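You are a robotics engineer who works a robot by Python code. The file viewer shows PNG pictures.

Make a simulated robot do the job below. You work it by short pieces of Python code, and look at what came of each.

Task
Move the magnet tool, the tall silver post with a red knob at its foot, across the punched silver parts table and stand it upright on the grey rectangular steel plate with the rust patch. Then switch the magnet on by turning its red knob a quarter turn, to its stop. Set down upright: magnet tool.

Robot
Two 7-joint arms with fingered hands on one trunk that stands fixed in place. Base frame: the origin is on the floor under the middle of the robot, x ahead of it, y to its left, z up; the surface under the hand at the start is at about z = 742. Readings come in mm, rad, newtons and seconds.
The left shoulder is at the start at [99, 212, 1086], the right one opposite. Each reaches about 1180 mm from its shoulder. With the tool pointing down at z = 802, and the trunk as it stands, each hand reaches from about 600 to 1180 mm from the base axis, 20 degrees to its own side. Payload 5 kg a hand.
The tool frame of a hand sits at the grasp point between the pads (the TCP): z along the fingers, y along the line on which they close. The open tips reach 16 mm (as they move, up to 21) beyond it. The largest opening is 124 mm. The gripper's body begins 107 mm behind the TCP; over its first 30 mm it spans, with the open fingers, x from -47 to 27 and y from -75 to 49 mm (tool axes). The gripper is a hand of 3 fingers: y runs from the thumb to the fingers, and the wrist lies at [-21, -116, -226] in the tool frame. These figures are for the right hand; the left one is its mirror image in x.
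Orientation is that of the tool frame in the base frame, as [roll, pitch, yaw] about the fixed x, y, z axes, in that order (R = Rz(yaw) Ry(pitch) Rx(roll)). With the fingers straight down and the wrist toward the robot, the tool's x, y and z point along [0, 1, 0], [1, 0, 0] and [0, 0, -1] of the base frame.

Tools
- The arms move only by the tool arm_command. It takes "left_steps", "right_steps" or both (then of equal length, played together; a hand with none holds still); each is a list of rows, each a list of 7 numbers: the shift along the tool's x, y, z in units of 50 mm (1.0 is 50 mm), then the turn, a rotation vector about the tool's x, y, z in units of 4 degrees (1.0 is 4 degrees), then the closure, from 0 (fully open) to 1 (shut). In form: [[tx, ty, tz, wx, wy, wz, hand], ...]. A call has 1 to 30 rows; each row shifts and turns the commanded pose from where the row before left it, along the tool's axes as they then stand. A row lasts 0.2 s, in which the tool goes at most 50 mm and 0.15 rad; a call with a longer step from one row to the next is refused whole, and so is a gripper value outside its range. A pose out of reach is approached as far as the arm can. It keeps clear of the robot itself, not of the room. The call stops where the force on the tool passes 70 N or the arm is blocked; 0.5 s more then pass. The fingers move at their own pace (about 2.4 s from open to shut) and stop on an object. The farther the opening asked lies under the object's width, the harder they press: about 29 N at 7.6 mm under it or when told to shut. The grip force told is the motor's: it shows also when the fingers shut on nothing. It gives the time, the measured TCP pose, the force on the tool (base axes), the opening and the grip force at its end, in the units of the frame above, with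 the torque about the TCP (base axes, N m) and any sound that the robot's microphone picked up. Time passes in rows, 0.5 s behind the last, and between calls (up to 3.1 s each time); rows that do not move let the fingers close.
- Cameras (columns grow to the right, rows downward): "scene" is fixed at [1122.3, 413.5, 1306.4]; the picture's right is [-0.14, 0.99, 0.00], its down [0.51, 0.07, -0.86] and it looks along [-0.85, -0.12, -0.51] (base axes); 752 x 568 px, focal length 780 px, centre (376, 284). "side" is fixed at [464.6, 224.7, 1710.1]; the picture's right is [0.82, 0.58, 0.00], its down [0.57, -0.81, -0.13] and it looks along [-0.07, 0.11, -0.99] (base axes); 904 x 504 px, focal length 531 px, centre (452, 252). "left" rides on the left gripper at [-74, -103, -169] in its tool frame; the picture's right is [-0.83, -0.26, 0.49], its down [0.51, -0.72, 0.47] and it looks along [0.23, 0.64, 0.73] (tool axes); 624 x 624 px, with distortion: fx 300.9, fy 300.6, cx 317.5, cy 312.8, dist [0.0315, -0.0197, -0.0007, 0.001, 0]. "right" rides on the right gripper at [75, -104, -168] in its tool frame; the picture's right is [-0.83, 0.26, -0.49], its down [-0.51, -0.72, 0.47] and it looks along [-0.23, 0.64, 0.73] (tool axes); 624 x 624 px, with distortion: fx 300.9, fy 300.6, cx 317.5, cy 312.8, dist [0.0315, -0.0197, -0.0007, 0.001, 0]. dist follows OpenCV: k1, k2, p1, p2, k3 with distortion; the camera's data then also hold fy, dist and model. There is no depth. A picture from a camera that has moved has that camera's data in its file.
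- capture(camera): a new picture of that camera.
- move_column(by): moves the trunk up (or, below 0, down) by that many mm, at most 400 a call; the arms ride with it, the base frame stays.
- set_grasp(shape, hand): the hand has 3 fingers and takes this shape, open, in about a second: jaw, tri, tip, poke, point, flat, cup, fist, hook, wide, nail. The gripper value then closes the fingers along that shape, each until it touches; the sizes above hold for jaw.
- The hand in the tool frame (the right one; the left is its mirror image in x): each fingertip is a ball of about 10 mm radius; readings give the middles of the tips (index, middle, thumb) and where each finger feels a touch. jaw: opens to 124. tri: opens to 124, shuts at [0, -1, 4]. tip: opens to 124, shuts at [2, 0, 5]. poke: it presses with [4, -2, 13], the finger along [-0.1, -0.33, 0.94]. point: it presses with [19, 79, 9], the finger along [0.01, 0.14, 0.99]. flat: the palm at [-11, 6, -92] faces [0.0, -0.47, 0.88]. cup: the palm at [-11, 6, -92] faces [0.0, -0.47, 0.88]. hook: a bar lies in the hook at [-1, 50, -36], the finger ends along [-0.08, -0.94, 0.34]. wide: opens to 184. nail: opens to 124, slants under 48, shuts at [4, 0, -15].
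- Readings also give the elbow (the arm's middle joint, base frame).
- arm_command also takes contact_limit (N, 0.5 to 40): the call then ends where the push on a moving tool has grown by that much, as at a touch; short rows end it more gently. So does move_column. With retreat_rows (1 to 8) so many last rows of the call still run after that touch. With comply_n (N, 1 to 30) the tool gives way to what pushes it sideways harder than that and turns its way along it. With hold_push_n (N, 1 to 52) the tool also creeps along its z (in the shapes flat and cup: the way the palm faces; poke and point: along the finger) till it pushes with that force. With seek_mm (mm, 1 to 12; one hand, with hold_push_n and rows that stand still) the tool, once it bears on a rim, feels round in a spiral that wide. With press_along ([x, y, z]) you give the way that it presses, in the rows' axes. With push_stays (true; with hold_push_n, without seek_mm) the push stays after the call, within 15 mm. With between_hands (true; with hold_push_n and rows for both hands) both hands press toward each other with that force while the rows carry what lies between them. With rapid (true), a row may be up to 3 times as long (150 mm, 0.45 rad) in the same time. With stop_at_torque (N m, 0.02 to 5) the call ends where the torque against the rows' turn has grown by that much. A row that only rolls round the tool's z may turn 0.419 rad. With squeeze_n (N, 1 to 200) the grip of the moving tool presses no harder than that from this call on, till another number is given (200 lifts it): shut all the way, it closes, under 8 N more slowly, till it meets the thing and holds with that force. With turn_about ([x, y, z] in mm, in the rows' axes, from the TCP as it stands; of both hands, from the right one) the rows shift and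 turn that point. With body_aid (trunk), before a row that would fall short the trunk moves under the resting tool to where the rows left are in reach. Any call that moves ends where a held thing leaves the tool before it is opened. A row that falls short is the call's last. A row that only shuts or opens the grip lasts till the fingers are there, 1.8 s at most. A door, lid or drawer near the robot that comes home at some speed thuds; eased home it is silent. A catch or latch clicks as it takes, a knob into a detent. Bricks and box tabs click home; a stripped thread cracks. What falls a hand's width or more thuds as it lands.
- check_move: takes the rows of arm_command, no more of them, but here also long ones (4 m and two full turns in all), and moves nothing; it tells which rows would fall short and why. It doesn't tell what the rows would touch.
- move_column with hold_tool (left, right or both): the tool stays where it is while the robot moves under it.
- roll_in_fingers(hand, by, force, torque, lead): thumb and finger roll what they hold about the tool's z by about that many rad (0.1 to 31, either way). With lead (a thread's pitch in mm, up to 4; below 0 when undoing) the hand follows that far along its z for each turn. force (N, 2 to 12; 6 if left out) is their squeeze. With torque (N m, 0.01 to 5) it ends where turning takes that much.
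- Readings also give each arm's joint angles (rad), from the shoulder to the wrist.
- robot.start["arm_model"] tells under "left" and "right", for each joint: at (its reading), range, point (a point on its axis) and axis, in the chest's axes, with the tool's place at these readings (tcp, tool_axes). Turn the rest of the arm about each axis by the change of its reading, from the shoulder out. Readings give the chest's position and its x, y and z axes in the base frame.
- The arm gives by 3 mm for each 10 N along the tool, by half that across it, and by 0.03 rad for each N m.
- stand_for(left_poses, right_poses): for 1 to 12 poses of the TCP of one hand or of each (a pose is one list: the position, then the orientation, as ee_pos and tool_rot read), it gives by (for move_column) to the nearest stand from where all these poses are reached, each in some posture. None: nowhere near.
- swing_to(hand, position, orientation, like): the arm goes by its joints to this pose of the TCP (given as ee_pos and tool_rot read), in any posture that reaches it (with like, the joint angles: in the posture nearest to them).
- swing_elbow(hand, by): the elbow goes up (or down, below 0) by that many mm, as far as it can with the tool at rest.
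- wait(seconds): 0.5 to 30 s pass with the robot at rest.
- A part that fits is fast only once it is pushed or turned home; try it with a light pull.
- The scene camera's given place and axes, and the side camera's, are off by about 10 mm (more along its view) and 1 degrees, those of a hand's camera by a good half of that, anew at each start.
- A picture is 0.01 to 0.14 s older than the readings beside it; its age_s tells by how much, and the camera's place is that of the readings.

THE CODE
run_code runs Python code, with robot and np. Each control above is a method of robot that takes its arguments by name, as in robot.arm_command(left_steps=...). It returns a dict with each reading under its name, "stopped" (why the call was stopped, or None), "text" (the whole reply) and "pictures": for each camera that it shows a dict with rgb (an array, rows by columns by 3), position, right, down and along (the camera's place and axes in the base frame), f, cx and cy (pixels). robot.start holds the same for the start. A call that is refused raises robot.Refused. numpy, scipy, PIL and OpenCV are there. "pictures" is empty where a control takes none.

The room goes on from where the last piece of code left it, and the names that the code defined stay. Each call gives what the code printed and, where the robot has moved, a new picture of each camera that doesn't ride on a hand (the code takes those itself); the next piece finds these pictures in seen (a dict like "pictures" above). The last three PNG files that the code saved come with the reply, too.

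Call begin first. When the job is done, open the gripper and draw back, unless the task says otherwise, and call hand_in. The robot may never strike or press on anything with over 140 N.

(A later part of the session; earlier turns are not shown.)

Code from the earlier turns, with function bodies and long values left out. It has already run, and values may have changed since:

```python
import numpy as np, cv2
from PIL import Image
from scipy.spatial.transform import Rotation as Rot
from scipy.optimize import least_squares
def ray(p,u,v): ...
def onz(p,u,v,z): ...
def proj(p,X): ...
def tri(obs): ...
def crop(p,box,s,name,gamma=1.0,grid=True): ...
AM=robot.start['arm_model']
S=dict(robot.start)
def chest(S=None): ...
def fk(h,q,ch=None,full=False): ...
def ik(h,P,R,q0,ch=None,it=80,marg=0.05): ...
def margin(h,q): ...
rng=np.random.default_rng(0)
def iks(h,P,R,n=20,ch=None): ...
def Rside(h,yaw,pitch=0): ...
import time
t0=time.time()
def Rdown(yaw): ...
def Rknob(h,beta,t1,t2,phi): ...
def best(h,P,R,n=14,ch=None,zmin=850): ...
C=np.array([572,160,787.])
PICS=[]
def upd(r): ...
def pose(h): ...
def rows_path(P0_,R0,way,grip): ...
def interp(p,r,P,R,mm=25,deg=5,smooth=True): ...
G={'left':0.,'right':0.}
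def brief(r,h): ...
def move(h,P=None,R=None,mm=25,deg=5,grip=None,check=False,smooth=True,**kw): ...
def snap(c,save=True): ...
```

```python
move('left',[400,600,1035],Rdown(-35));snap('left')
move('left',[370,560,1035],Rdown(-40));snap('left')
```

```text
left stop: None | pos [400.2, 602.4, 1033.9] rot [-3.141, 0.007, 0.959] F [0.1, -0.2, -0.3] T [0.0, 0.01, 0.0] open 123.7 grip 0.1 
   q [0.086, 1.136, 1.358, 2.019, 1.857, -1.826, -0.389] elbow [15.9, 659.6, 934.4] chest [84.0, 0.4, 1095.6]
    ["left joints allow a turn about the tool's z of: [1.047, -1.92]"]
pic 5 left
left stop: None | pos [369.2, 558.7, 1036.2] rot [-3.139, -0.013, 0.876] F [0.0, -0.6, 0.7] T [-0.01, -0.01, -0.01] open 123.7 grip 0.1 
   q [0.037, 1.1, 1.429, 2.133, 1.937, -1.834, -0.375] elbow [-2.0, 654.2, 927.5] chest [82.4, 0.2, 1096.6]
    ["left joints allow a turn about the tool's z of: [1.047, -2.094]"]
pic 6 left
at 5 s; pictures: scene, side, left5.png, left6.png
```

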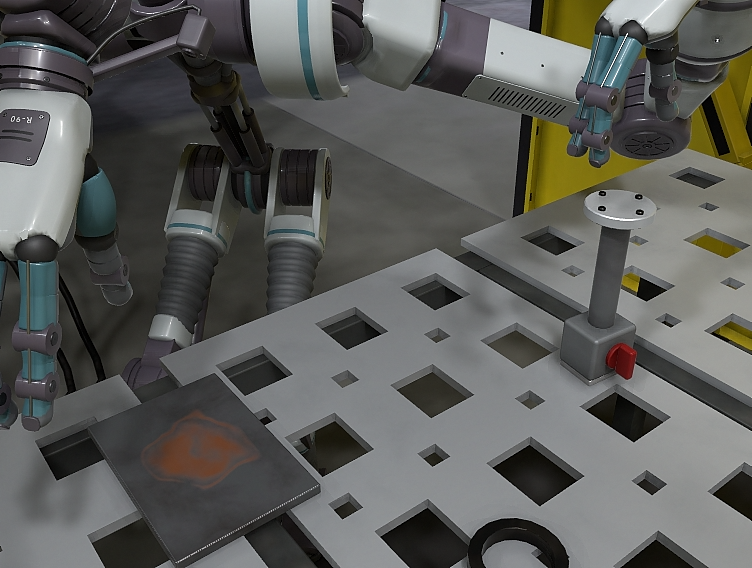

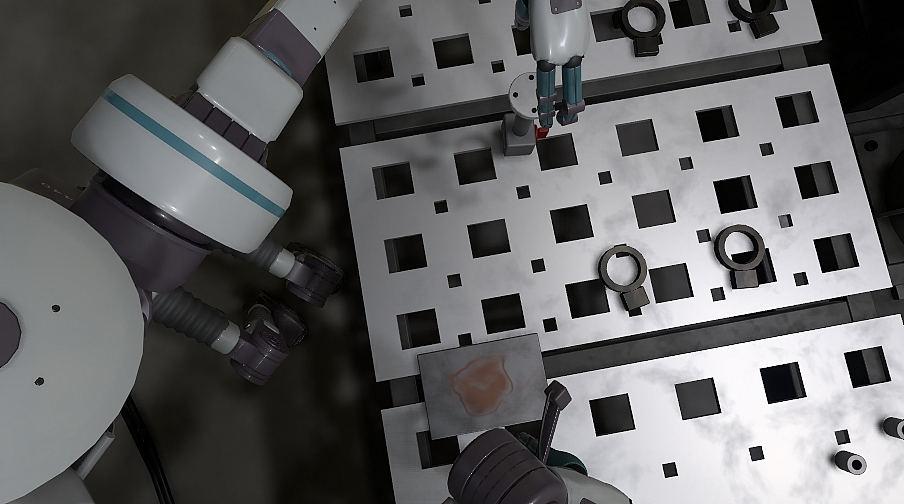

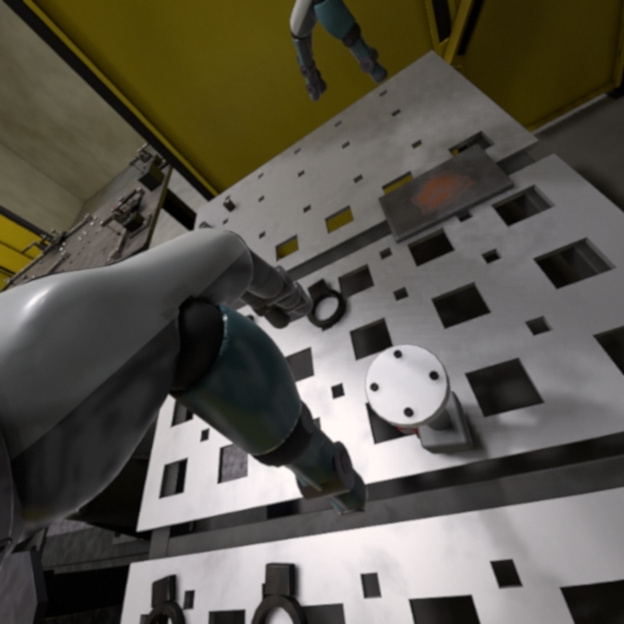

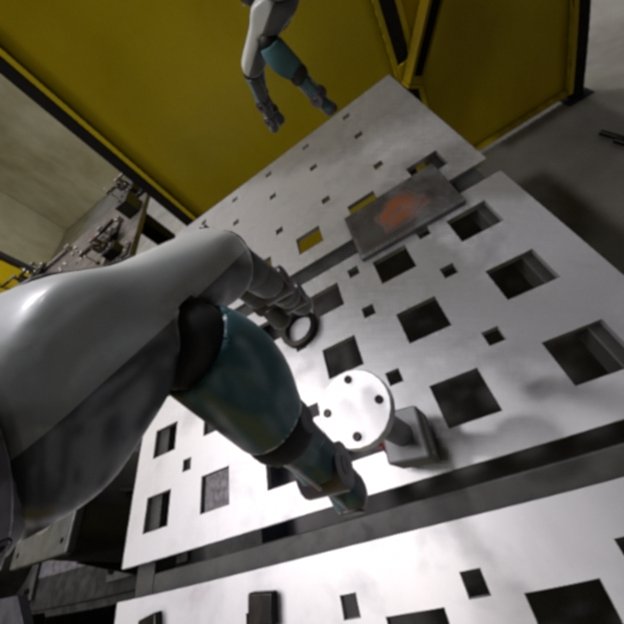

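```python
def blob(p,u,v,r=7):
    g=p['rgb'].astype(float).mean(2)
    for _ in range(3):
        x0,y0=int(round(u))-r,int(round(v))-r
        w=g[y0:y0+2*r+1,x0:x0+2*r+1];yy,xx=np.mgrid[y0:y0+2*r+1,x0:x0+2*r+1]
        m=((xx-u)**2+(yy-v)**2<=r*r)
        th=(w[m].min()+np.percentile(w[m],85))/2
        ww=np.clip(th-w,0,(th-w[m].min())*0.5)*m
        u,v=(ww*xx).sum()/ww.sum(),(ww*yy).sum()/ww.sum()
    return u,v
scr={0:[(427,448),(454,521),(528,505),(489,430)],4:[(442,459),(465,519),(525,507),(493,444)],5:[(374,387),(409,412),(434,375),(398,353)],6:[(327,413),(357,436),(379,399),(348,379)]}
scr={i:[blob(PICS[i],*q,r=12 if i in(0,4) else 7) for q in v] for i,v in scr.items()}
scr[2]=[(639.1,211.7),(638.1,196.3),(601.7,192.9),(601.3,207.9)]
scr[3]=[(549.4,92.2),(530.9,76.9),(514.9,94.3),(533.7,109.8)]
for ids in ((0,4,5,6),(0,4,5,6,2,3)):
    X=[tri([(PICS[i],*scr[i][k]) for i in ids]) for k in range(4)]
    for x in X:print(x)
    print('mean',np.mean([x[0] for x in X],0))
crop(PICS[5],(340,325,500,470),6,'a.png',0.8)
crop(PICS[6],(310,350,460,480),6,'b.png',0.8)
```

```text
(array([394.06, 579.89, 950.83]), [0.5, 0.8, 0.5, 0.7])
(array([358.17, 583.89, 950.56]), [0.6, 0.9, 0.5, 0.8])
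(array([354.14, 547.99, 950.89]), [0.5, 0.9, 0.7, 0.6])
(array([390.1 , 543.97, 950.89]), [0.6, 0.9, 0.6, 0.8])
mean [374.12 563.94 950.79]
(array([388.37, 578.1 , 967.31]), [2.3, 3.6, 3.4, 4.0, 4.9, 1.6])
(array([354.23, 581.68, 968.56]), [3.5, 4.1, 3.6, 4.3, 5.1, 0.7])
(array([350.51, 547.53, 967.6 ]), [3.8, 4.3, 3.7, 3.9, 7.3, 0.5])
(array([384.81, 543.78, 966.54]), [2.7, 3.7, 3.5, 3.8, 7.1, 1.1])
mean [369.48 562.77 967.5 ]
at 5 s; pictures: a.png, b.png
```

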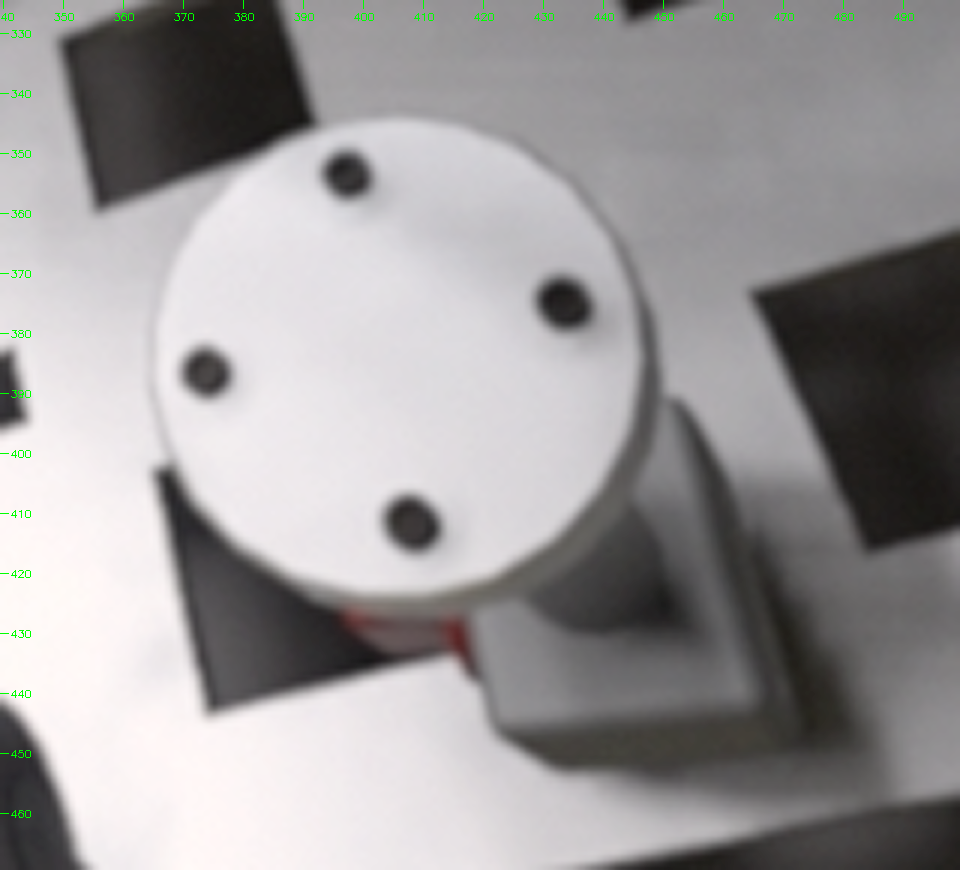

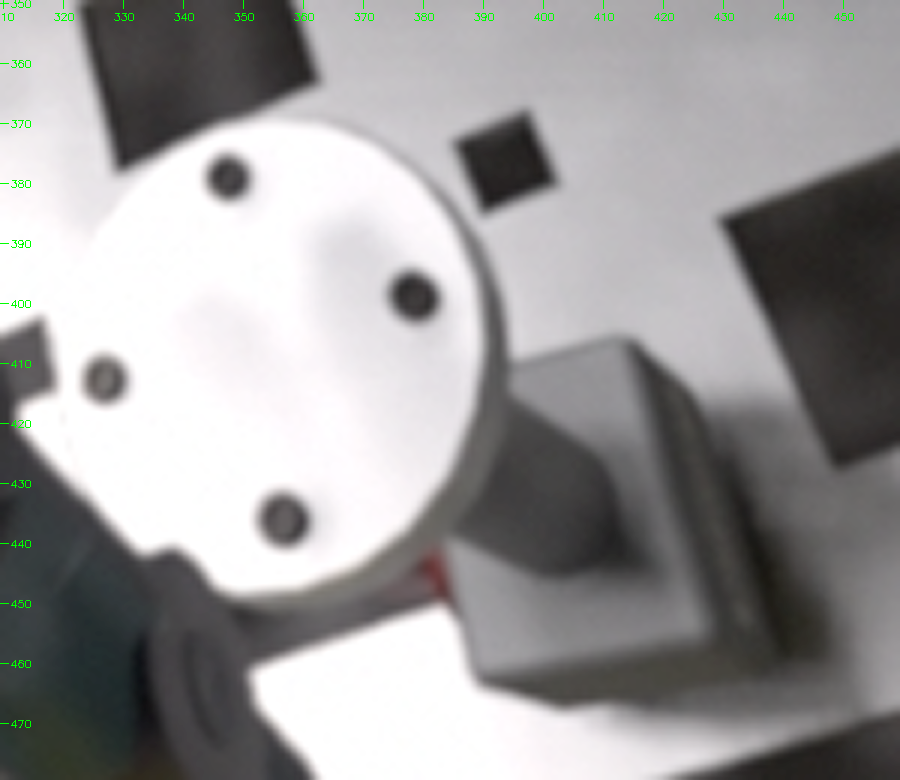

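```python
crop(PICS[3],(330,40,904,400),2.5,'a.png',0.8)
p=PICS[3];g=p['rgb'].astype(np.float32).mean(2)
big={(0,0):(393,180),(1,0):(475,165),(2,0):(557,151),(3,0):(637,137),(4,0):(717,123),(5,0):(797,109),
(0,1):(406,252),(1,1):(489,237),(2,1):(572,222),(3,1):(654,208),(4,1):(735,194),(5,1):(816,180),
(0,2):(418,328),(1,2):(503,312),(5,2):(836,252)}
A=np.array([[1,i,j] for i,j in big]);B=np.array([onz(p,*v,742)[:2] for v in big.values()])
sol=np.linalg.lstsq(A,B,rcond=None)[0];print(sol,np.linalg.norm(sol[1]),np.linalg.norm(sol[2]),np.abs(A@sol-B).max())
print([onz(p,*v,742) for v in [(396,315),(434,308),(440,342),(402,349),(542.5,319),(554.5,317),(557,329.5),(544.5,331.5)]])
```

```text
[[223.66 376.18]
 [109.49 110.75]
 [ 99.07 -98.03]] 155.73492645477648 139.3731829810823 1.5384583482554604
[array([375.67, 175.01, 742.  ]), array([424.59, 224.91, 742.  ]), array([468.67, 181.56, 742.  ]), array([420.08, 132.14, 742.  ]), array([596.43, 321.82, 742.  ]), array([612.17, 337.31, 742.  ]), array([628.3, 321.3, 742. ]), array([611.86, 305.34, 742.  ])]
at 5 s; pictures: a.png
```

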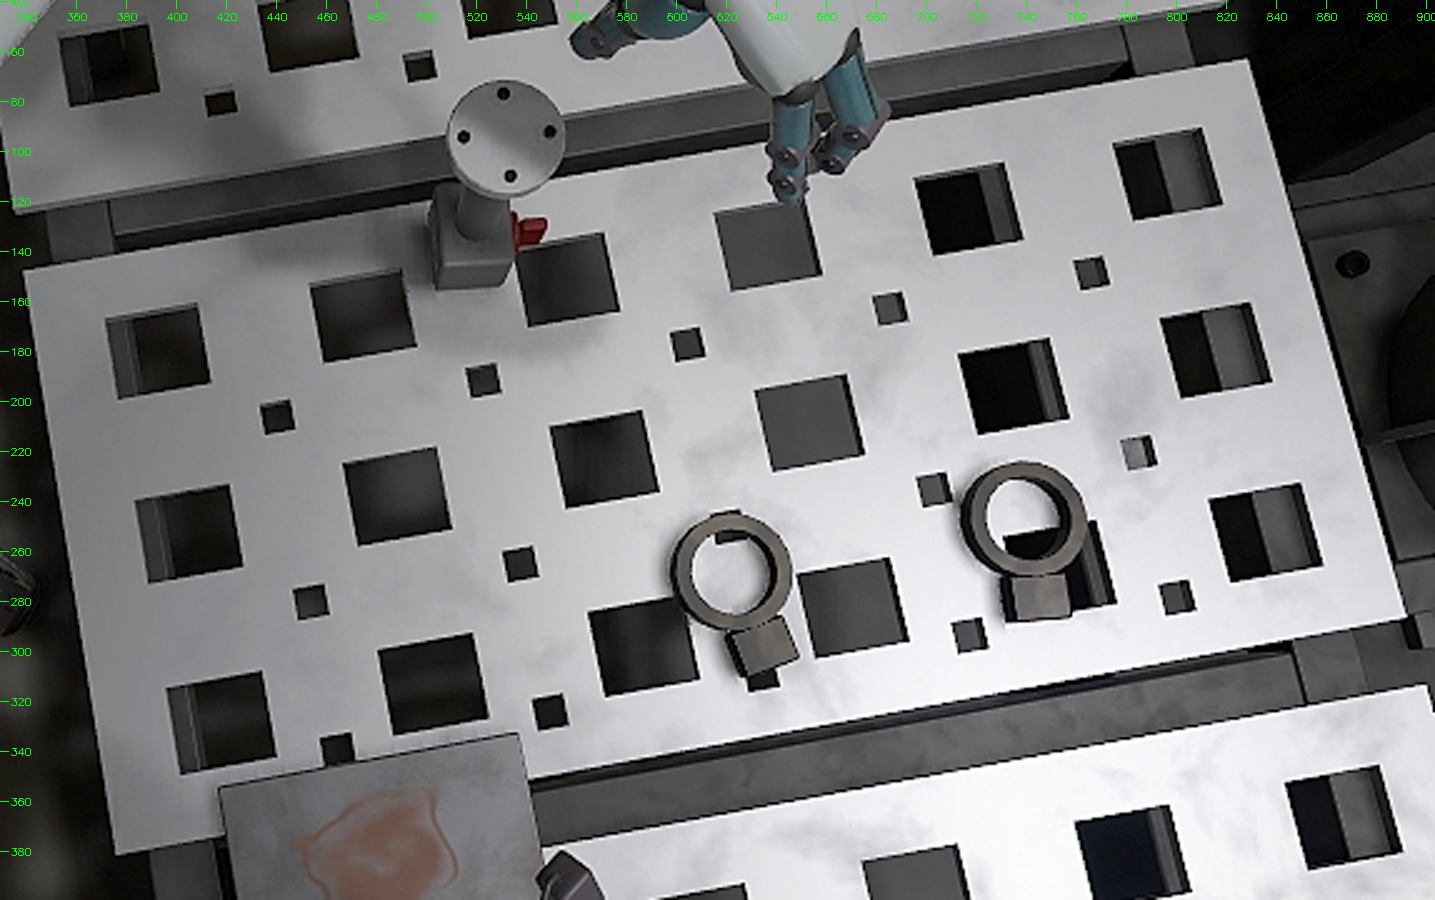

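```python
from scipy.ndimage import map_coordinates,gaussian_filter
CAMS=['left','right','scene','side']
def corr(p,c6):
    Rm=np.stack([p['right'],p['down'],p['along']],1)
    U,_,Vt=np.linalg.svd(Rm);Rm=U@Vt
    q=dict(p);q['position']=p['position']+Rm@c6[:3];R2=Rm@Rot.from_rotvec(c6[3:]).as_matrix()
    q['right'],q['down'],q['along']=R2.T;return q
def projf(p,X):
    X=np.atleast_2d(X)-p['position'];z=X@p['along'];x=X@p['right']/z;y=X@p['down']/z
    if 'dist' in p:
        k1,k2,p1,p2,k3=p['dist'];r2=x*x+y*y;f=1+k1*r2+k2*r2*r2
        x,y=x*f+2*p1*x*y+p2*(r2+2*x*x),y*f+p1*(r2+2*y*y)+2*p2*x*y
        return np.stack([x*p['f']+p['cx'],y*p['fy']+p['cy']],1)
    return np.stack([x*p['f']+p['cx'],y*p['f']+p['cy']],1)
# edge samples: i,j, su,sv (in -1..1), outward normal
ES=[]
for i in range(6):
  for j in range(3):
    for t in (-.6,-.2,.2,.6):
      ES+= [(i,j,1,t,1,0),(i,j,-1,t,-1,0),(i,j,t,1,0,1),(i,j,t,-1,0,-1)]
ES=np.array(ES)
def gpts(g,E,out=0):
    x0,y0,an,pu,pv,hu,hv,z=g;eu=np.array([np.cos(an),np.sin(an),0]);ev=np.array([np.sin(an),-np.cos(an),0])
    u=E[:,0]*pu+E[:,2]*hu+E[:,4]*out;v=E[:,1]*pv+E[:,3]*hv+E[:,5]*out
    return np.array([x0,y0,z])+u[:,None]*eu+v[:,None]*ev
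def findedges(p,g,rad):
    X=gpts(g,ES);uv=projf(p,X)
    E2=ES.copy();E2[:,2]+=0.05*abs(ES[:,5]);E2[:,3]+=0.05*abs(ES[:,4])
    t=projf(p,gpts(g,E2))-uv;t/=np.linalg.norm(t,axis=1)[:,None];n=np.stack([t[:,1],-t[:,0]],1)
    o=projf(p,gpts(g,ES,2))-uv;n*=np.sign((n*o).sum(1))[:,None]
    H,W=p['rgb'].shape[:2];im=gaussian_filter(p['rgb'].astype(float).mean(2),0.6)
    d=X-p['position'];ca=(d@p['along'])/np.linalg.norm(d,axis=1)
    s=np.arange(-rad-2,rad+2.01,0.25);res=[]
    for k in range(len(ES)):
        if ca[k]<0.55 or not(rad+4<uv[k,0]<W-rad-4 and rad+4<uv[k,1]<H-rad-4):continue
        pr=np.mean([map_coordinates(im,[uv[k,1]+s*n[k,1]+a*t[k,1],uv[k,0]+s*n[k,0]+a*t[k,0]],order=1) for a in(-1.5,0,1.5)],0)
        gr=np.gradient(pr,s);gr=gaussian_filter(gr,1.5)
        pk=[m for m in range(8,len(s)-8) if gr[m]>=gr[m-1] and gr[m]>gr[m+1] and gr[m]>12]
        if len(pk)!=1 or pr[-1]<95:continue
        res.append((k,*(uv[k]+s[pk[0]]*n[k]),*n[k]))
    return np.array(res).reshape(-1,5)
CAL={c:np.zeros(6) for c in CAMS};GR=np.array([223.7,376.2,np.radians(45.3),155.7,139.4,35,31,742.]);DP={}
PTS={('s',k):{i:scr[i][k] for i in scr} for k in range(4)}
PTS['A']={2:(213.8,372.5),3:(416.5,354)};PTS['B']={2:(319,483.5),3:(536.3,332.3),1:(38.5,484)}
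PTS['C']={2:(176,562),1:(199.5,422)};PTS['D']={2:(87,426),3:(431.3,439.3)}
def cp(i): 
    p=PICS[i];return corr(p,CAL[p['cam']]+DP.get(i,0))
XP={}
def ba(ids,rads=(8,5,3,2.5)):
    global GR
    names=list(PTS)
    for n in names: XP[n]=tri([(cp(i),*uv) for i,uv in PTS[n].items()])[0]
    hid=[i for i in ids if PICS[i]['cam'] in('left','right')]
    for rad in rads:
        ED={i:findedges(cp(i),GR,rad) for i in ids}
        x0=np.r_[GR,np.concatenate([CAL[c] for c in CAMS]),np.concatenate([DP.get(i,np.zeros(6)) for i in hid]),np.concatenate([XP[n] for n in names])]
        def un(x):
            return x[:8],{c:x[8+6*k:14+6*k] for k,c in enumerate(CAMS)},{i:x[32+6*k:38+6*k] for k,i in enumerate(hid)},dict(zip(names,x[32+6*len(hid):].reshape(-1,3)))
        def f(x,rep=False):
            g,cal,dp,xp=un(x);r=[];pc={i:corr(PICS[i],cal[PICS[i]['cam']]+dp.get(i,0)) for i in ids}
            for i in ids:
                e=ED[i]
                if len(e)==0: continue
                d=((projf(pc[i],gpts(g,ES[e[:,0].astype(int)]))-e[:,1:3])*e[:,3:5]).sum(1)
                if rep:print(i,PICS[i]['cam'],len(d),np.median(abs(d)).round(2),end=' | ')
                d=d/0.6;r.append(np.sign(d)*np.sqrt(np.log1p(d*d))*0.6)
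            for n in names:
                for i,uv in PTS[n].items():
                    if i in pc:
                        d=(projf(pc[i],xp[n])[0]-uv);r.append(d/(0.4 if n[0]=='s' else 0.8))
            for c in CAMS:
                s=np.array([6,6,10,.012,.012,.012])*(0.6 if c in('left','right') else 1);r.append(cal[c]/s)
            for i in hid: r.append(dp[i]/np.array([.3,.3,.3,.001,.001,.001]))
            r.append([(g[7]-742)/2])
            return np.concatenate(r)
        o=least_squares(f,x0,x_scale='jac',max_nfev=25)
        g,cal,dp,xp=un(o.x);GR=g;CAL.update(cal);DP.update(dp);XP.update(xp)
    f(o.x,True);print();print('grid',GR,np.degrees(GR[2]))
    for c in CAMS:print(c,CAL[c][:3],np.degrees(CAL[c][3:]))
    for n in names:print(n,XP[n])
ba([0,1,2,3,4,5,6])
print(np.mean([XP[('s',k)] for k in range(4)],0))
def overlay(i,name,extra=None):
    p=cp(i);im=cv2.resize(p['rgb'],None,fx=2,fy=2,interpolation=cv2.INTER_CUBIC)
    X=gpts(GR,ES) if extra is None else extra
    d=X-p['position'];X=X[(d@p['along'])/np.linalg.norm(d,axis=1)>0.5]
    for u,v in projf(p,X): cv2.circle(im,(int(2*u+1),int(2*v+1)),2,(0,255,0),-1)
    Image.fromarray(im).save(name)
overlay(5,'a.png');overlay(2,'b.png')
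```

```text
0 left 149 0.25 | 1 right 9 0.06 | 2 scene 152 0.27 | 3 side 266 0.23 | 4 left 156 0.25 | 5 left 164 0.25 | 6 left 179 0.25 | 
grid [227.32 369.49   0.79 155.67 139.72  35.1   31.2  741.43] 45.11084467017296
left [-0.01 -2.01 -4.47] [-0.17  0.01  0.28]
right [-1.56 -2.54 -4.46] [-0.01 -0.06  0.37]
scene [7.63 4.12 2.95] [-0.77 -0.22  0.67]
side [-2.57  3.    1.3 ] [-0.23  0.12  0.29]
('s', 0) [392.55 579.55 952.49]
('s', 1) [356.27 583.68 952.53]
('s', 2) [352.14 547.41 952.62]
('s', 3) [388.43 543.29 952.62]
A [449.44 134.21 751.71]
B [602.73 287.37 752.59]
C [707.05 184.53 752.86]
D [554.49  31.14 753.08]
[372.35 563.48 952.56]
at 5 s; pictures: a.png, b.png
```

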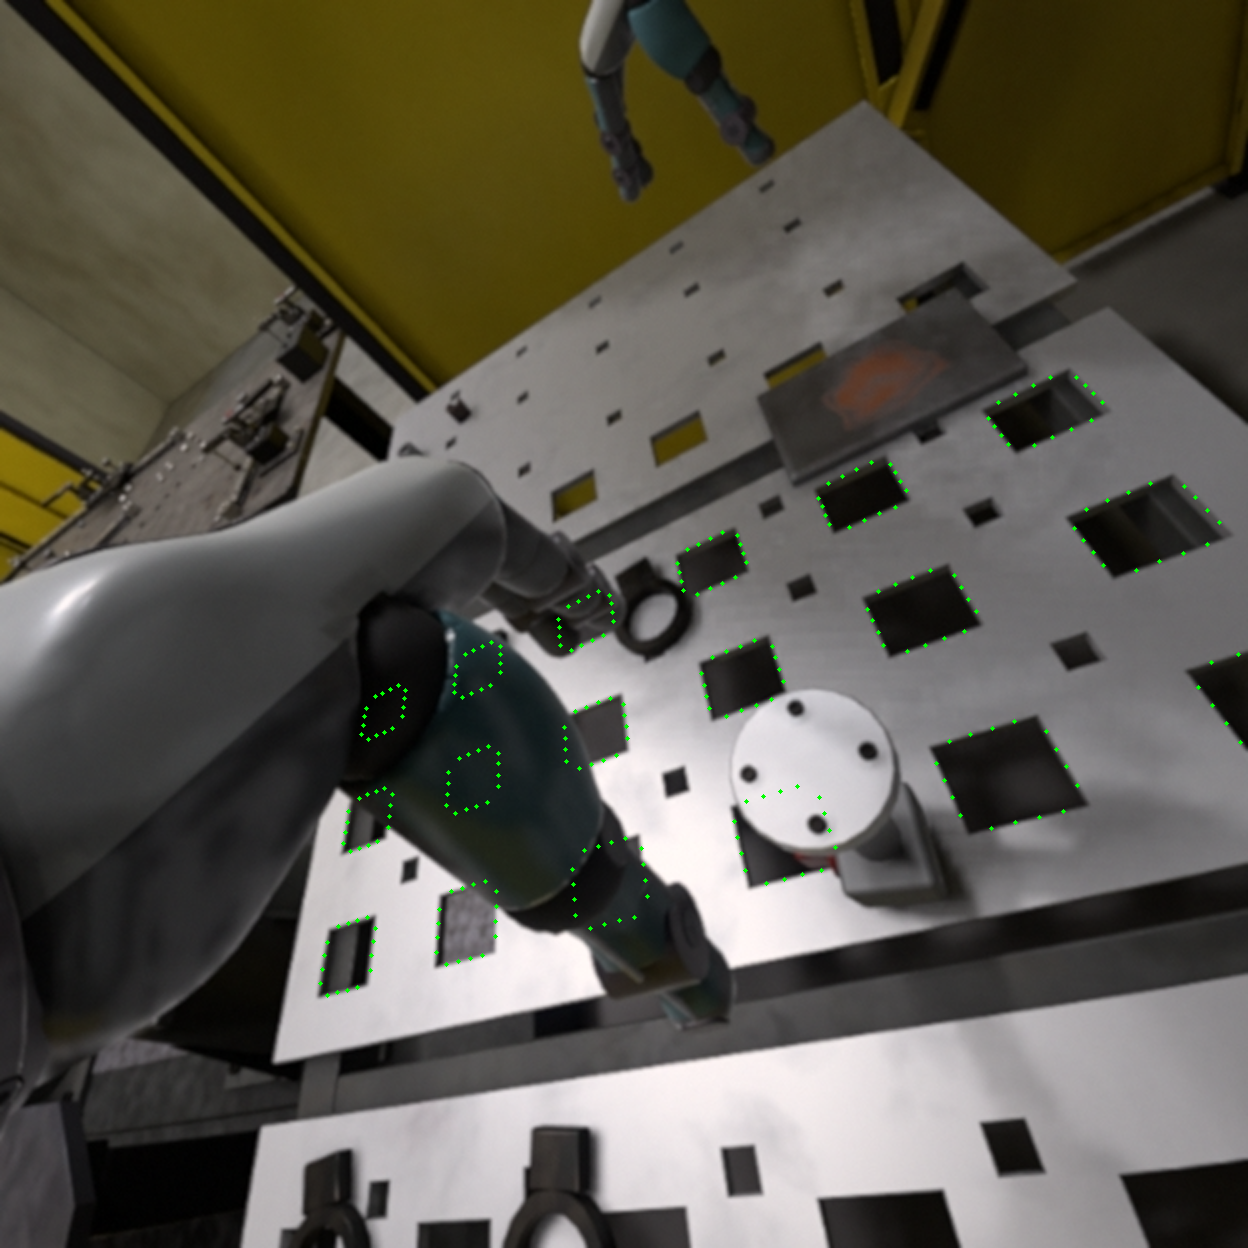

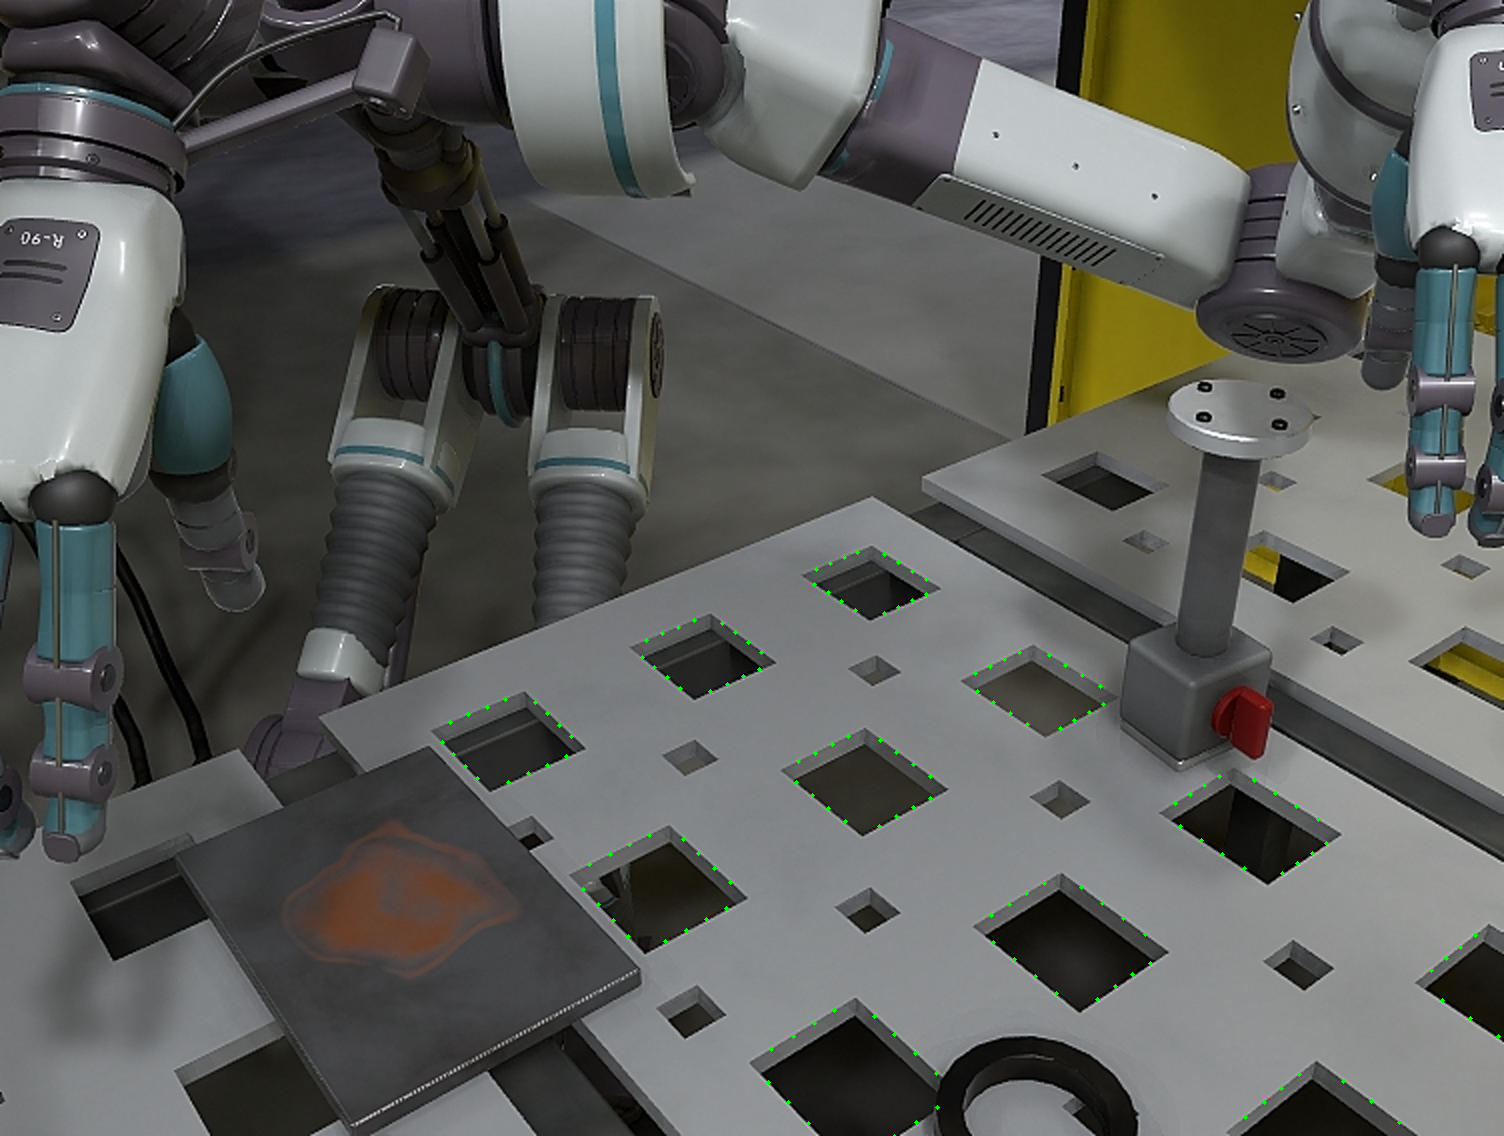

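```python
T0=np.array([372.35,563.5,741.5]);b0=38.5
def frame(b): 
    b=np.radians(b);return np.array([[np.cos(b),-np.sin(b),0],[np.sin(b),np.cos(b),0],[0,0,1]])
def onplane(p,u,v,X0,n):
    o,d=ray(p,u,v);return o+d*((X0-o)@n)/(d@n)
F0=frame(b0);p=cp(2)
def sc(X,Y):return 540+X/5-.5,175+Y/5-.5
for nm,q in (('front bottom',(246,1053)),('left bottom',(103,945))): print(nm,F0.T@(onz(p,*sc(*q),741.5)-T0))
for nm,q in (('paddle outer top',(470,885)),('paddle outer bottom',(445,1018)),('paddle root top',(410,850))): print(nm,F0.T@(onplane(p,*sc(*q),T0,F0[:,1])-T0))
for nm,q in (('paddle near outer top',(460,892)),('paddle near outer bottom',(433,1020)),('paddle near root top',(400,858)),('paddle near root bottom',(375,985))): print(nm,F0.T@(onplane(p,*sc(*q),T0-4*F0[:,1],F0[:,1])-T0))
for nm,q in (('disc near top',(395,218)),('disc near bottom',(395,272)),('post foot',(305,767))): 
    o,d=ray(p,*sc(*q));n=np.cross(d,[0,0,1]);h=np.array([d[0],d[1],0]);h/=np.linalg.norm(h)
    rr=35 if 'disc' in nm else 14
    print(nm,onplane(p,*sc(*q),T0-rr*h,h))
p3=cp(3)
def sd(X,Y):return 485+X/9-.5,60+Y/9-.5
for nm,q,z in (('pad out a',(572,606),792),('pad out b',(577,642),792),('pad root',(480,615),792),('hub',(465,590),777),('blk',(205,772),800),('blk',(455,752),800),('disc l',(215,320),950),('disc r',(640,310),950)): print(nm,F0.T@(onz(p3,*sd(*q),z)-T0))
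def wire(p,T,b,box,s,name,phi=0,gamma=0.7,extra=[]):
    F=frame(b);x0,y0,x1,y1=box
    crop(p,box,s,name,gamma);im=np.array(Image.open(name))
    def pl(X,col=(0,255,0)):
        uv=(projf(p,np.array(X))-[x0,y0]+.5)*s
        cv2.polylines(im,[np.round(uv*16).astype(np.int32)],False,col,1,cv2.LINE_AA,4)
    W=lambda X:np.array(X,float)@F.T+T
    bx,by,bz=GEO['block']
    for z in(0,bz): pl(W([[bx,by,z],[-bx,by,z],[-bx,-by,z],[bx,-by,z],[bx,by,z]]))
    t=np.linspace(0,2*np.pi,40)
    for z in GEO['disc']: pl(W(np.c_[35*np.cos(t),35*np.sin(t),z+0*t]))
    kz,k0,k1,kl,kw=GEO['knob'];c,s_=np.cos(np.radians(phi)),np.sin(np.radians(phi))
    for x in(k0,k1): pl(W([[x,a*c+l*s_,kz-a*s_+l*c] for a,l in((kw,kl),(-kw,kl),(-kw,-kl),(kw,-kl),(kw,kl))]),(0,255,255))
    for X in extra: pl(X,(255,255,0))
    Image.fromarray(im).save(name)
GEO={'block':(25,28,60),'disc':(199,209),'knob':(33,30,50,17,4)}
wire(p,T0,b0,(540,175,680,395),5,'a.png');wire(p3,T0,b0,(485,60,575,170),9,'b.png');wire(cp(5),T0,b0,(340,325,500,470),6,'c.png')
```

```text
front bottom [ 22.57 -27.26   0.  ]
left bottom [-24.27 -27.57   0.  ]
paddle outer top [51.8   0.   54.83]
paddle outer bottom [52.2 -0.  18.8]
paddle root top [34.64  0.   53.46]
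paddle near outer top [52.72 -4.   55.1 ]
paddle near outer bottom [52.3  -4.   19.97]
paddle near root top [35.62 -4.   53.45]
paddle near root bottom [35.29 -4.   18.31]
disc near top [406.94 558.05 951.35]
disc near bottom [407.27 559.72 939.66]
post foot [386.42 562.51 806.12]
pad out a [53.38  4.41 50.5 ]
pad out b [53.74 -3.07 50.5 ]
pad root [34.94  3.7  50.5 ]
hub [35.23 14.52 35.5 ]
blk [-23.23 -27.72  58.5 ]
blk [ 26.16 -26.75  58.5 ]
disc l [-35.18   0.46 208.5 ]
disc r [ 35.45  -2.22 208.5 ]
at 5 s; pictures: a.png, b.png, c.png
```

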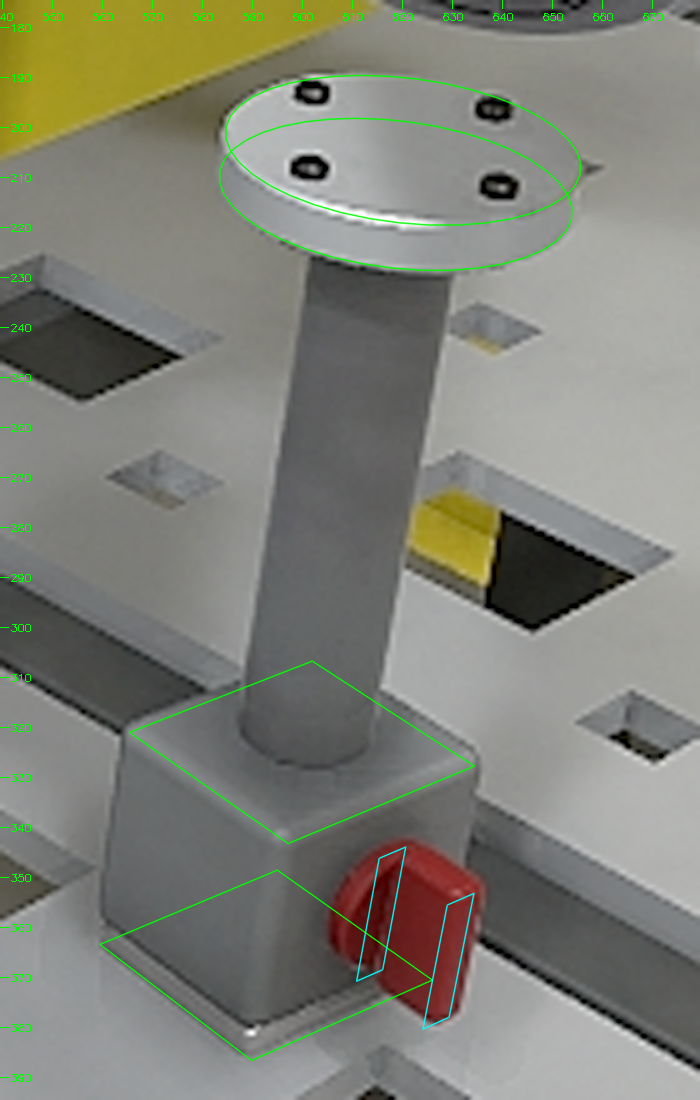

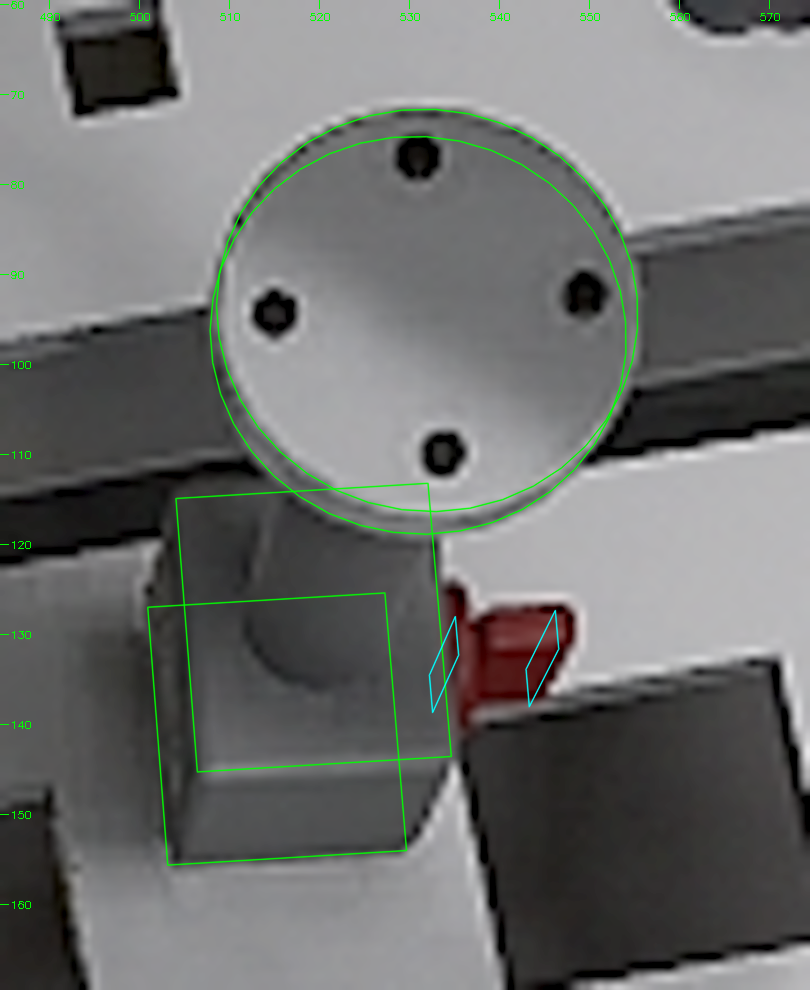

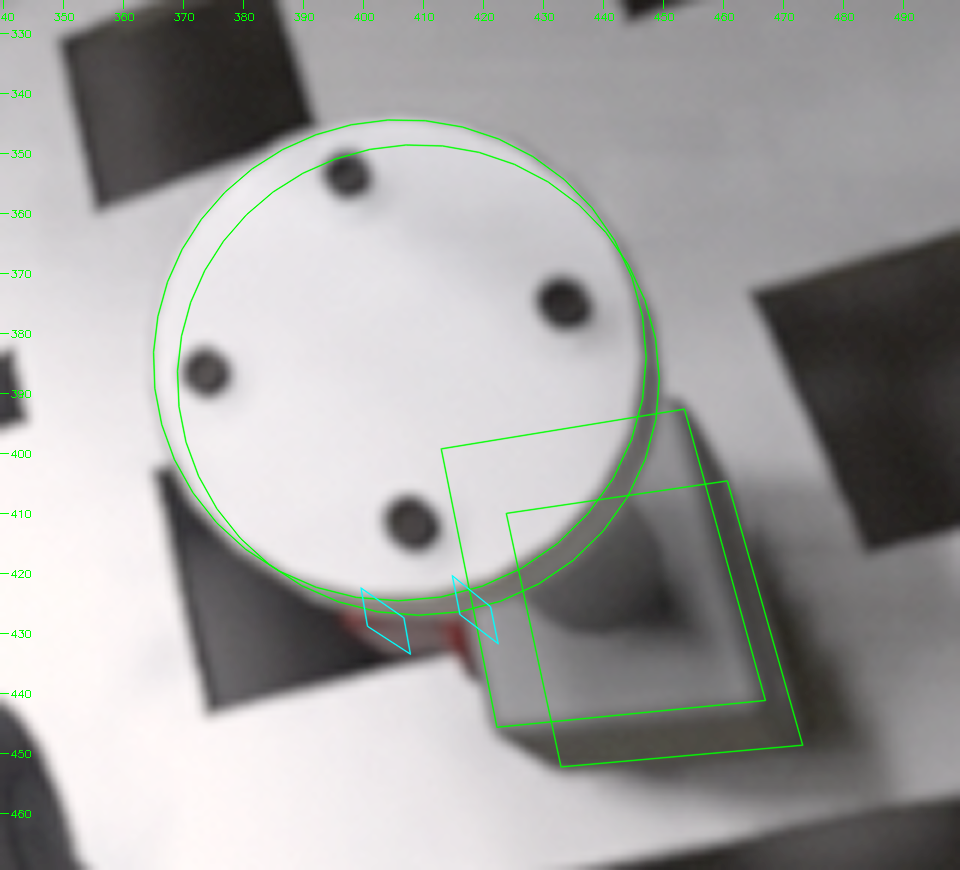

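```python
GEO={'block':(25,29,64),'disc':(198,209),'knob':(36.5,33,53,18,4)}
C=np.array([582,155,790.])
def dirv(b):return np.array([np.cos(np.radians(b)),np.sin(np.radians(b)),0])
for beta in (-55,-45,-35):
    K=C+48*dirv(beta);res=[]
    for q in iks('right',K,Rknob('right',beta,13,10,0),40):
        qs=[q];ok=True
        for phi in range(10,101,10):
            qq,o=ik('right',K,Rknob('right',beta,13,10,phi),qs[-1]);ok&=o;qs.append(qq)
        if ok:
            res.append((round(float(min(margin('right',x) for x in qs)),2),round(float(abs(np.diff(qs,axis=0)).max()),2),q,qs[-1],fk('right',q,full=True)[2][[3,5]].round().ravel()))
    res.sort(key=lambda r:-r[0]);print(beta)
    for r in res[:8]:print('  ',*r)
```

```text
-55
   0.54 0.34 [ 1.39  0.75 -1.17  1.96  1.95 -0.32  0.41] [ 2.09  0.45 -1.72  1.54  2.29 -1.36  1.73] [ 365. -513.  824.  600. -138.  815.]
   0.54 0.34 [ 1.39  0.75 -1.17  1.96  1.95 -0.32  0.41] [ 2.08  0.46 -1.71  1.54  2.29 -1.37  1.73] [ 365. -513.  823.  600. -137.  815.]
   0.24 0.33 [ 1.42  0.76 -1.21  1.96 -1.15  0.3  -2.76] [ 2.15  0.44 -1.81  1.54 -0.78  1.32 -1.46] [ 370. -516.  832.  600. -137.  815.]
   0.05 0.23 [ 0.78 -0.35  0.1   1.96 -2.1   1.66 -2.85] [ 1.48  0.27 -0.8   1.54 -1.48  1.96 -1.16] [ 200.  -50.  644.  600. -137.  815.]
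   0.05 0.23 [ 0.78 -0.35  0.1   1.96 -2.1   1.66 -2.85] [ 1.48  0.27 -0.8   1.54 -1.48  1.96 -1.16] [ 200.  -51.  644.  600. -137.  815.]
   0.05 0.23 [ 0.78 -0.35  0.1   1.96  1.04 -1.66  0.29] [ 1.48  0.27 -0.8   1.54  1.67 -1.96  1.98] [ 200.  -50.  644.  600. -137.  815.]
   0.05 0.27 [ 1.6   0.79 -1.43  1.96  2.41 -0.19  0.03] [ 2.46  0.29 -2.29  1.54  2.81 -1.13  1.37] [ 399. -526.  883.  600. -137.  815.]
   0.05 0.23 [ 0.78 -0.35  0.1   1.96  1.04 -1.66  0.29] [ 1.48  0.27 -0.8   1.54  1.67 -1.96  1.98] [ 200.  -50.  644.  600. -137.  815.]
-45
   0.41 0.25 [ 1.48  0.7  -1.22  1.83  2.28 -0.51  0.1 ] [ 2.22  0.33 -1.92  1.41  2.45 -1.42  1.49] [ 397. -493.  836.  650. -130.  815.]
   0.39 0.25 [ 1.3   0.62 -0.97  1.83  2.01 -0.66  0.27] [ 1.96  0.37 -1.52  1.41  2.15 -1.61  1.66] [ 365. -467.  778.  650. -130.  815.]
   0.35 0.25 [ 1.25  0.6  -0.91  1.83  1.96 -0.7   0.3 ] [ 1.91  0.36 -1.44  1.41  2.09 -1.66  1.69] [ 356. -457.  763.  650. -130.  815.]
   0.34 0.25 [ 1.25  0.59 -0.89  1.83  1.95 -0.71  0.31] [ 1.9   0.36 -1.42  1.41  2.08 -1.67  1.7 ] [ 354. -455.  760.  650. -130.  815.]
   0.22 0.24 [ 1.16  0.52 -0.76  1.83 -1.3   0.81 -2.79] [ 1.79  0.34 -1.26  1.41 -1.18  1.77 -1.4 ] [ 335. -430.  729.  650. -130.  815.]
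   0.16 0.25 [ 1.26  0.6  -0.92  1.83 -1.17  0.69 -2.85] [ 1.92  0.36 -1.45  1.41 -1.04  1.65 -1.45] [ 357. -459.  765.  650. -130.  815.]
   0.15 0.25 [ 1.27  0.61 -0.93  1.83 -1.16  0.68 -2.85] [ 1.93  0.36 -1.48  1.41 -1.02  1.64 -1.46] [ 360. -462.  770.  650. -130.  815.]
   0.05 0.18 [ 0.87 -0.16 -0.04  1.83  1.25 -1.6   0.33] [ 1.62  0.26 -0.98  1.41  1.77 -1.96  1.81] [ 246. -136.  634.  650. -130.  815.]
-35
   0.21 0.21 [ 1.66  0.65 -1.41  1.69  2.6  -0.66 -0.16] [ 2.35  0.16 -2.17  1.29  2.65 -1.46  1.21] [ 447. -472.  882.  699. -114.  815.]
   0.15 0.21 [ 1.23  0.45 -0.77  1.69  1.96 -1.    0.23] [ 1.85  0.25 -1.33  1.29  1.98 -1.86  1.58] [ 369. -399.  736.  699. -114.  815.]
   0.05 0.2 [ 1.11  0.31 -0.55  1.69 -1.38  1.19 -2.85] [ 1.76  0.22 -1.18  1.29 -1.27  1.96 -1.53] [ 338. -339.  689.  699. -114.  815.]
   0.05 0.19 [ 1.06  0.23 -0.44  1.69 -1.46  1.29 -2.83] [ 1.76  0.22 -1.18  1.29 -1.27  1.96 -1.53] [ 324. -303.  672.  699. -114.  815.]
   0.05 0.19 [ 1.06  0.21 -0.43  1.69  1.66 -1.31  0.31] [ 1.76  0.22 -1.18  1.29  1.87 -1.96  1.61] [ 322. -296.  669.  699. -114.  815.]
   0.05 0.19 [ 0.97 -0.28  0.06  1.69  1.21 -1.84  0.24] [ 1.76  0.22 -1.18  1.29  1.87 -1.96  1.61] [ 284.  -82.  662.  699. -114.  815.]
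   0.05 0.19 [ 1.04  0.18 -0.4   1.69  1.64 -1.34  0.31] [ 1.76  0.22 -1.18  1.29  1.87 -1.96  1.61] [ 318. -285.  665.  699. -114.  815.]
   0.05 0.19 [ 0.98 -0.35  0.13  1.69 -2.    1.91 -2.93] [ 1.76  0.22 -1.18  1.29 -1.27  1.96 -1.53] [ 284.  -53.  672.  699. -114.  815.]
at 5 s; pictures: none, as the robot has not moved
```

```python
def swing(h,P,R,like):
    out=upd(robot.swing_to(hand=h,position=[float(x) for x in P],orientation=[float(x) for x in Rot.from_matrix(R).as_euler('xyz')],like=[float(x) for x in like]));brief(out,h);return out
Rk=Rknob('right',-47,13,10,0)
Ph=np.array([660,110,960.])
q,ok=ik('right',Ph,Rk,[1.7,0.75,-1.4,1.85,2.3,-0.45,0.1]);print(q,ok,fk('right',q,full=True)[2][[3,5]])
swing('right',Ph,Rk,q)
snap('right')
```

```text
[ 1.86  0.76 -1.34  1.89  2.41 -0.45  0.31] True [[ 449.4  -516.55  966.58]
 [ 685.42 -142.06  984.69]]
right stop: None | pos [660.1, 108.9, 960.9] rot [2.965, -1.341, 2.324] F [-0.2, -0.2, -0.2] T [0.0, 0.02, 0.03] open 123.9 grip 0.1 
   q [1.799, 0.75, -1.278, 1.883, 2.32, -0.483, 0.367] elbow [444.7, -513.0, 948.7] chest [82.3, 0.8, 1098.5]
pic 7 right
at 12 s; pictures: scene, side, right7.png
```

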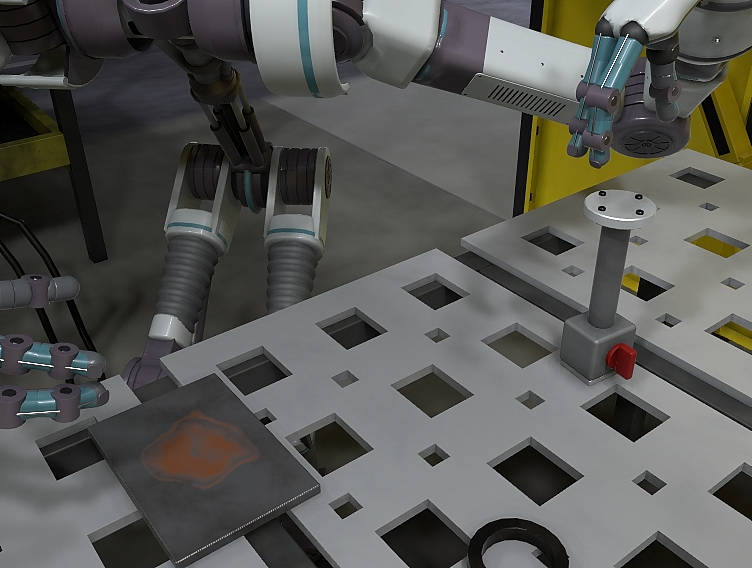

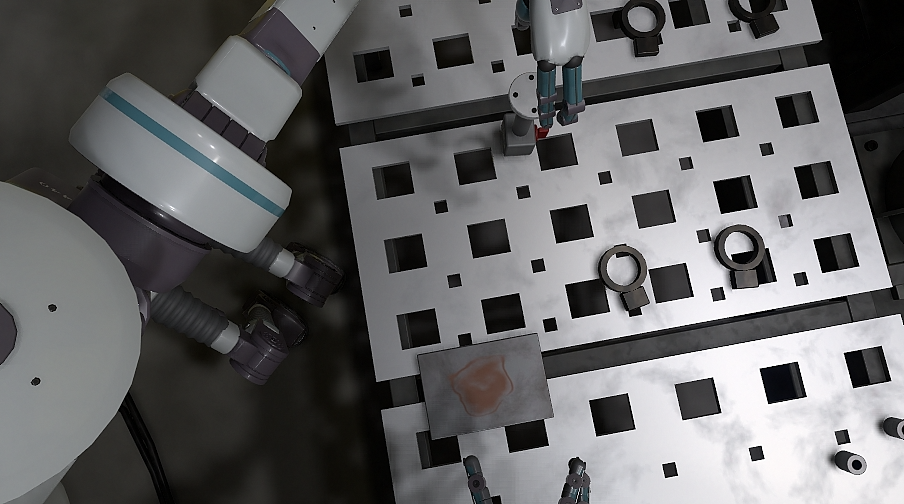

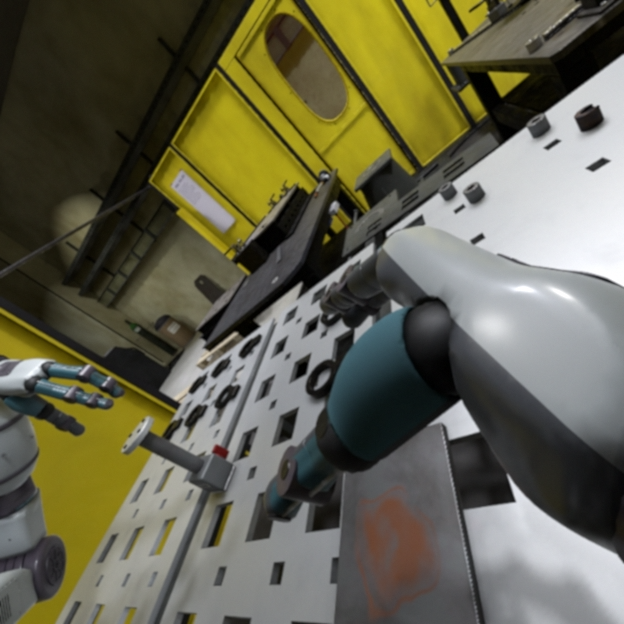

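```python
move('right',[600,290,950],Rside('right',133,0),grip=0.93)
r=upd(robot.arm_command(right_steps=[[0,0,0,0,0,0,0.93]]*3));brief(r,'right');print(r['right_fingertips'])
snap('right');snap('side',False);snap('scene',False)
def toolgrid(i,h,box,s,name,plane='yz',off=0,tcp=None):
    p=cp(i);P,R=tcp or pose(h);x0,y0,x1,y1=box
    crop(p,box,s,name,0.7,False);im=np.array(Image.open(name))
    def pl(X,col):
        uv=(projf(p,np.array(X,float)@R.T+P)-[x0,y0]+.5)*s
        cv2.polylines(im,[np.round(uv*16).astype(np.int32)],False,col,1,cv2.LINE_AA,4);return uv
    mk=(lambda a,z:[off,a,z]) if plane=='yz' else (lambda a,z:[a,off,z])
    for a in range(-100,81,20):
        uv=pl([mk(a,20),mk(a,-240)],(255,0,0) if a==0 else (0,200,0));cv2.putText(im,str(a),tuple(uv[0].astype(int)),0,.45,(255,255,0),1)
    for z in range(-240,21,20):
        uv=pl([mk(-100,z),mk(80,z)],(255,0,0) if z==0 else (0,200,0));cv2.putText(im,str(z),tuple(uv[1].astype(int)),0,.45,(255,255,0),1)
    Image.fromarray(im).save(name)
toolgrid(9,'right',(450,290,670,504),5,'a.png')
```

```text
right stop: None | pos [598.2, 291.1, 948.3] rot [-1.382, -1.569, 0.564] F [0.0, -0.8, -0.2] T [-0.01, 0.01, -0.02] open 7.4 grip 0.0 
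   q [1.7, 0.387, -1.286, 1.751, 2.368, -0.44, 0.361] elbow [504.7, -358.5, 875.0] chest [82.4, 0.1, 1097.8]
    ["right joints allow a turn about the tool's z of: [2.967, -2.967]"]
right stop: None | pos [598.3, 291.0, 948.2] rot [-2.253, -1.57, 1.432] F [0.4, 1.0, 0.8] T [0.02, 0.03, -0.01] open 7.6 grip 0.0 
   q [1.7, 0.387, -1.286, 1.751, 2.368, -0.44, 0.361] elbow [503.2, -359.5, 875.3] chest [82.4, 0.2, 1097.8]
    ["right joints allow a turn about the tool's z of: [2.967, -2.967]"]
[[8.2, 14.2, 5.5], [-14.9, 14.0, 5.8], [-0.1, -14.9, 3.2]]
pic 8 right
pic 9 side
pic 10 scene
at 16 s; pictures: scene, side, right8.png, a.png
```

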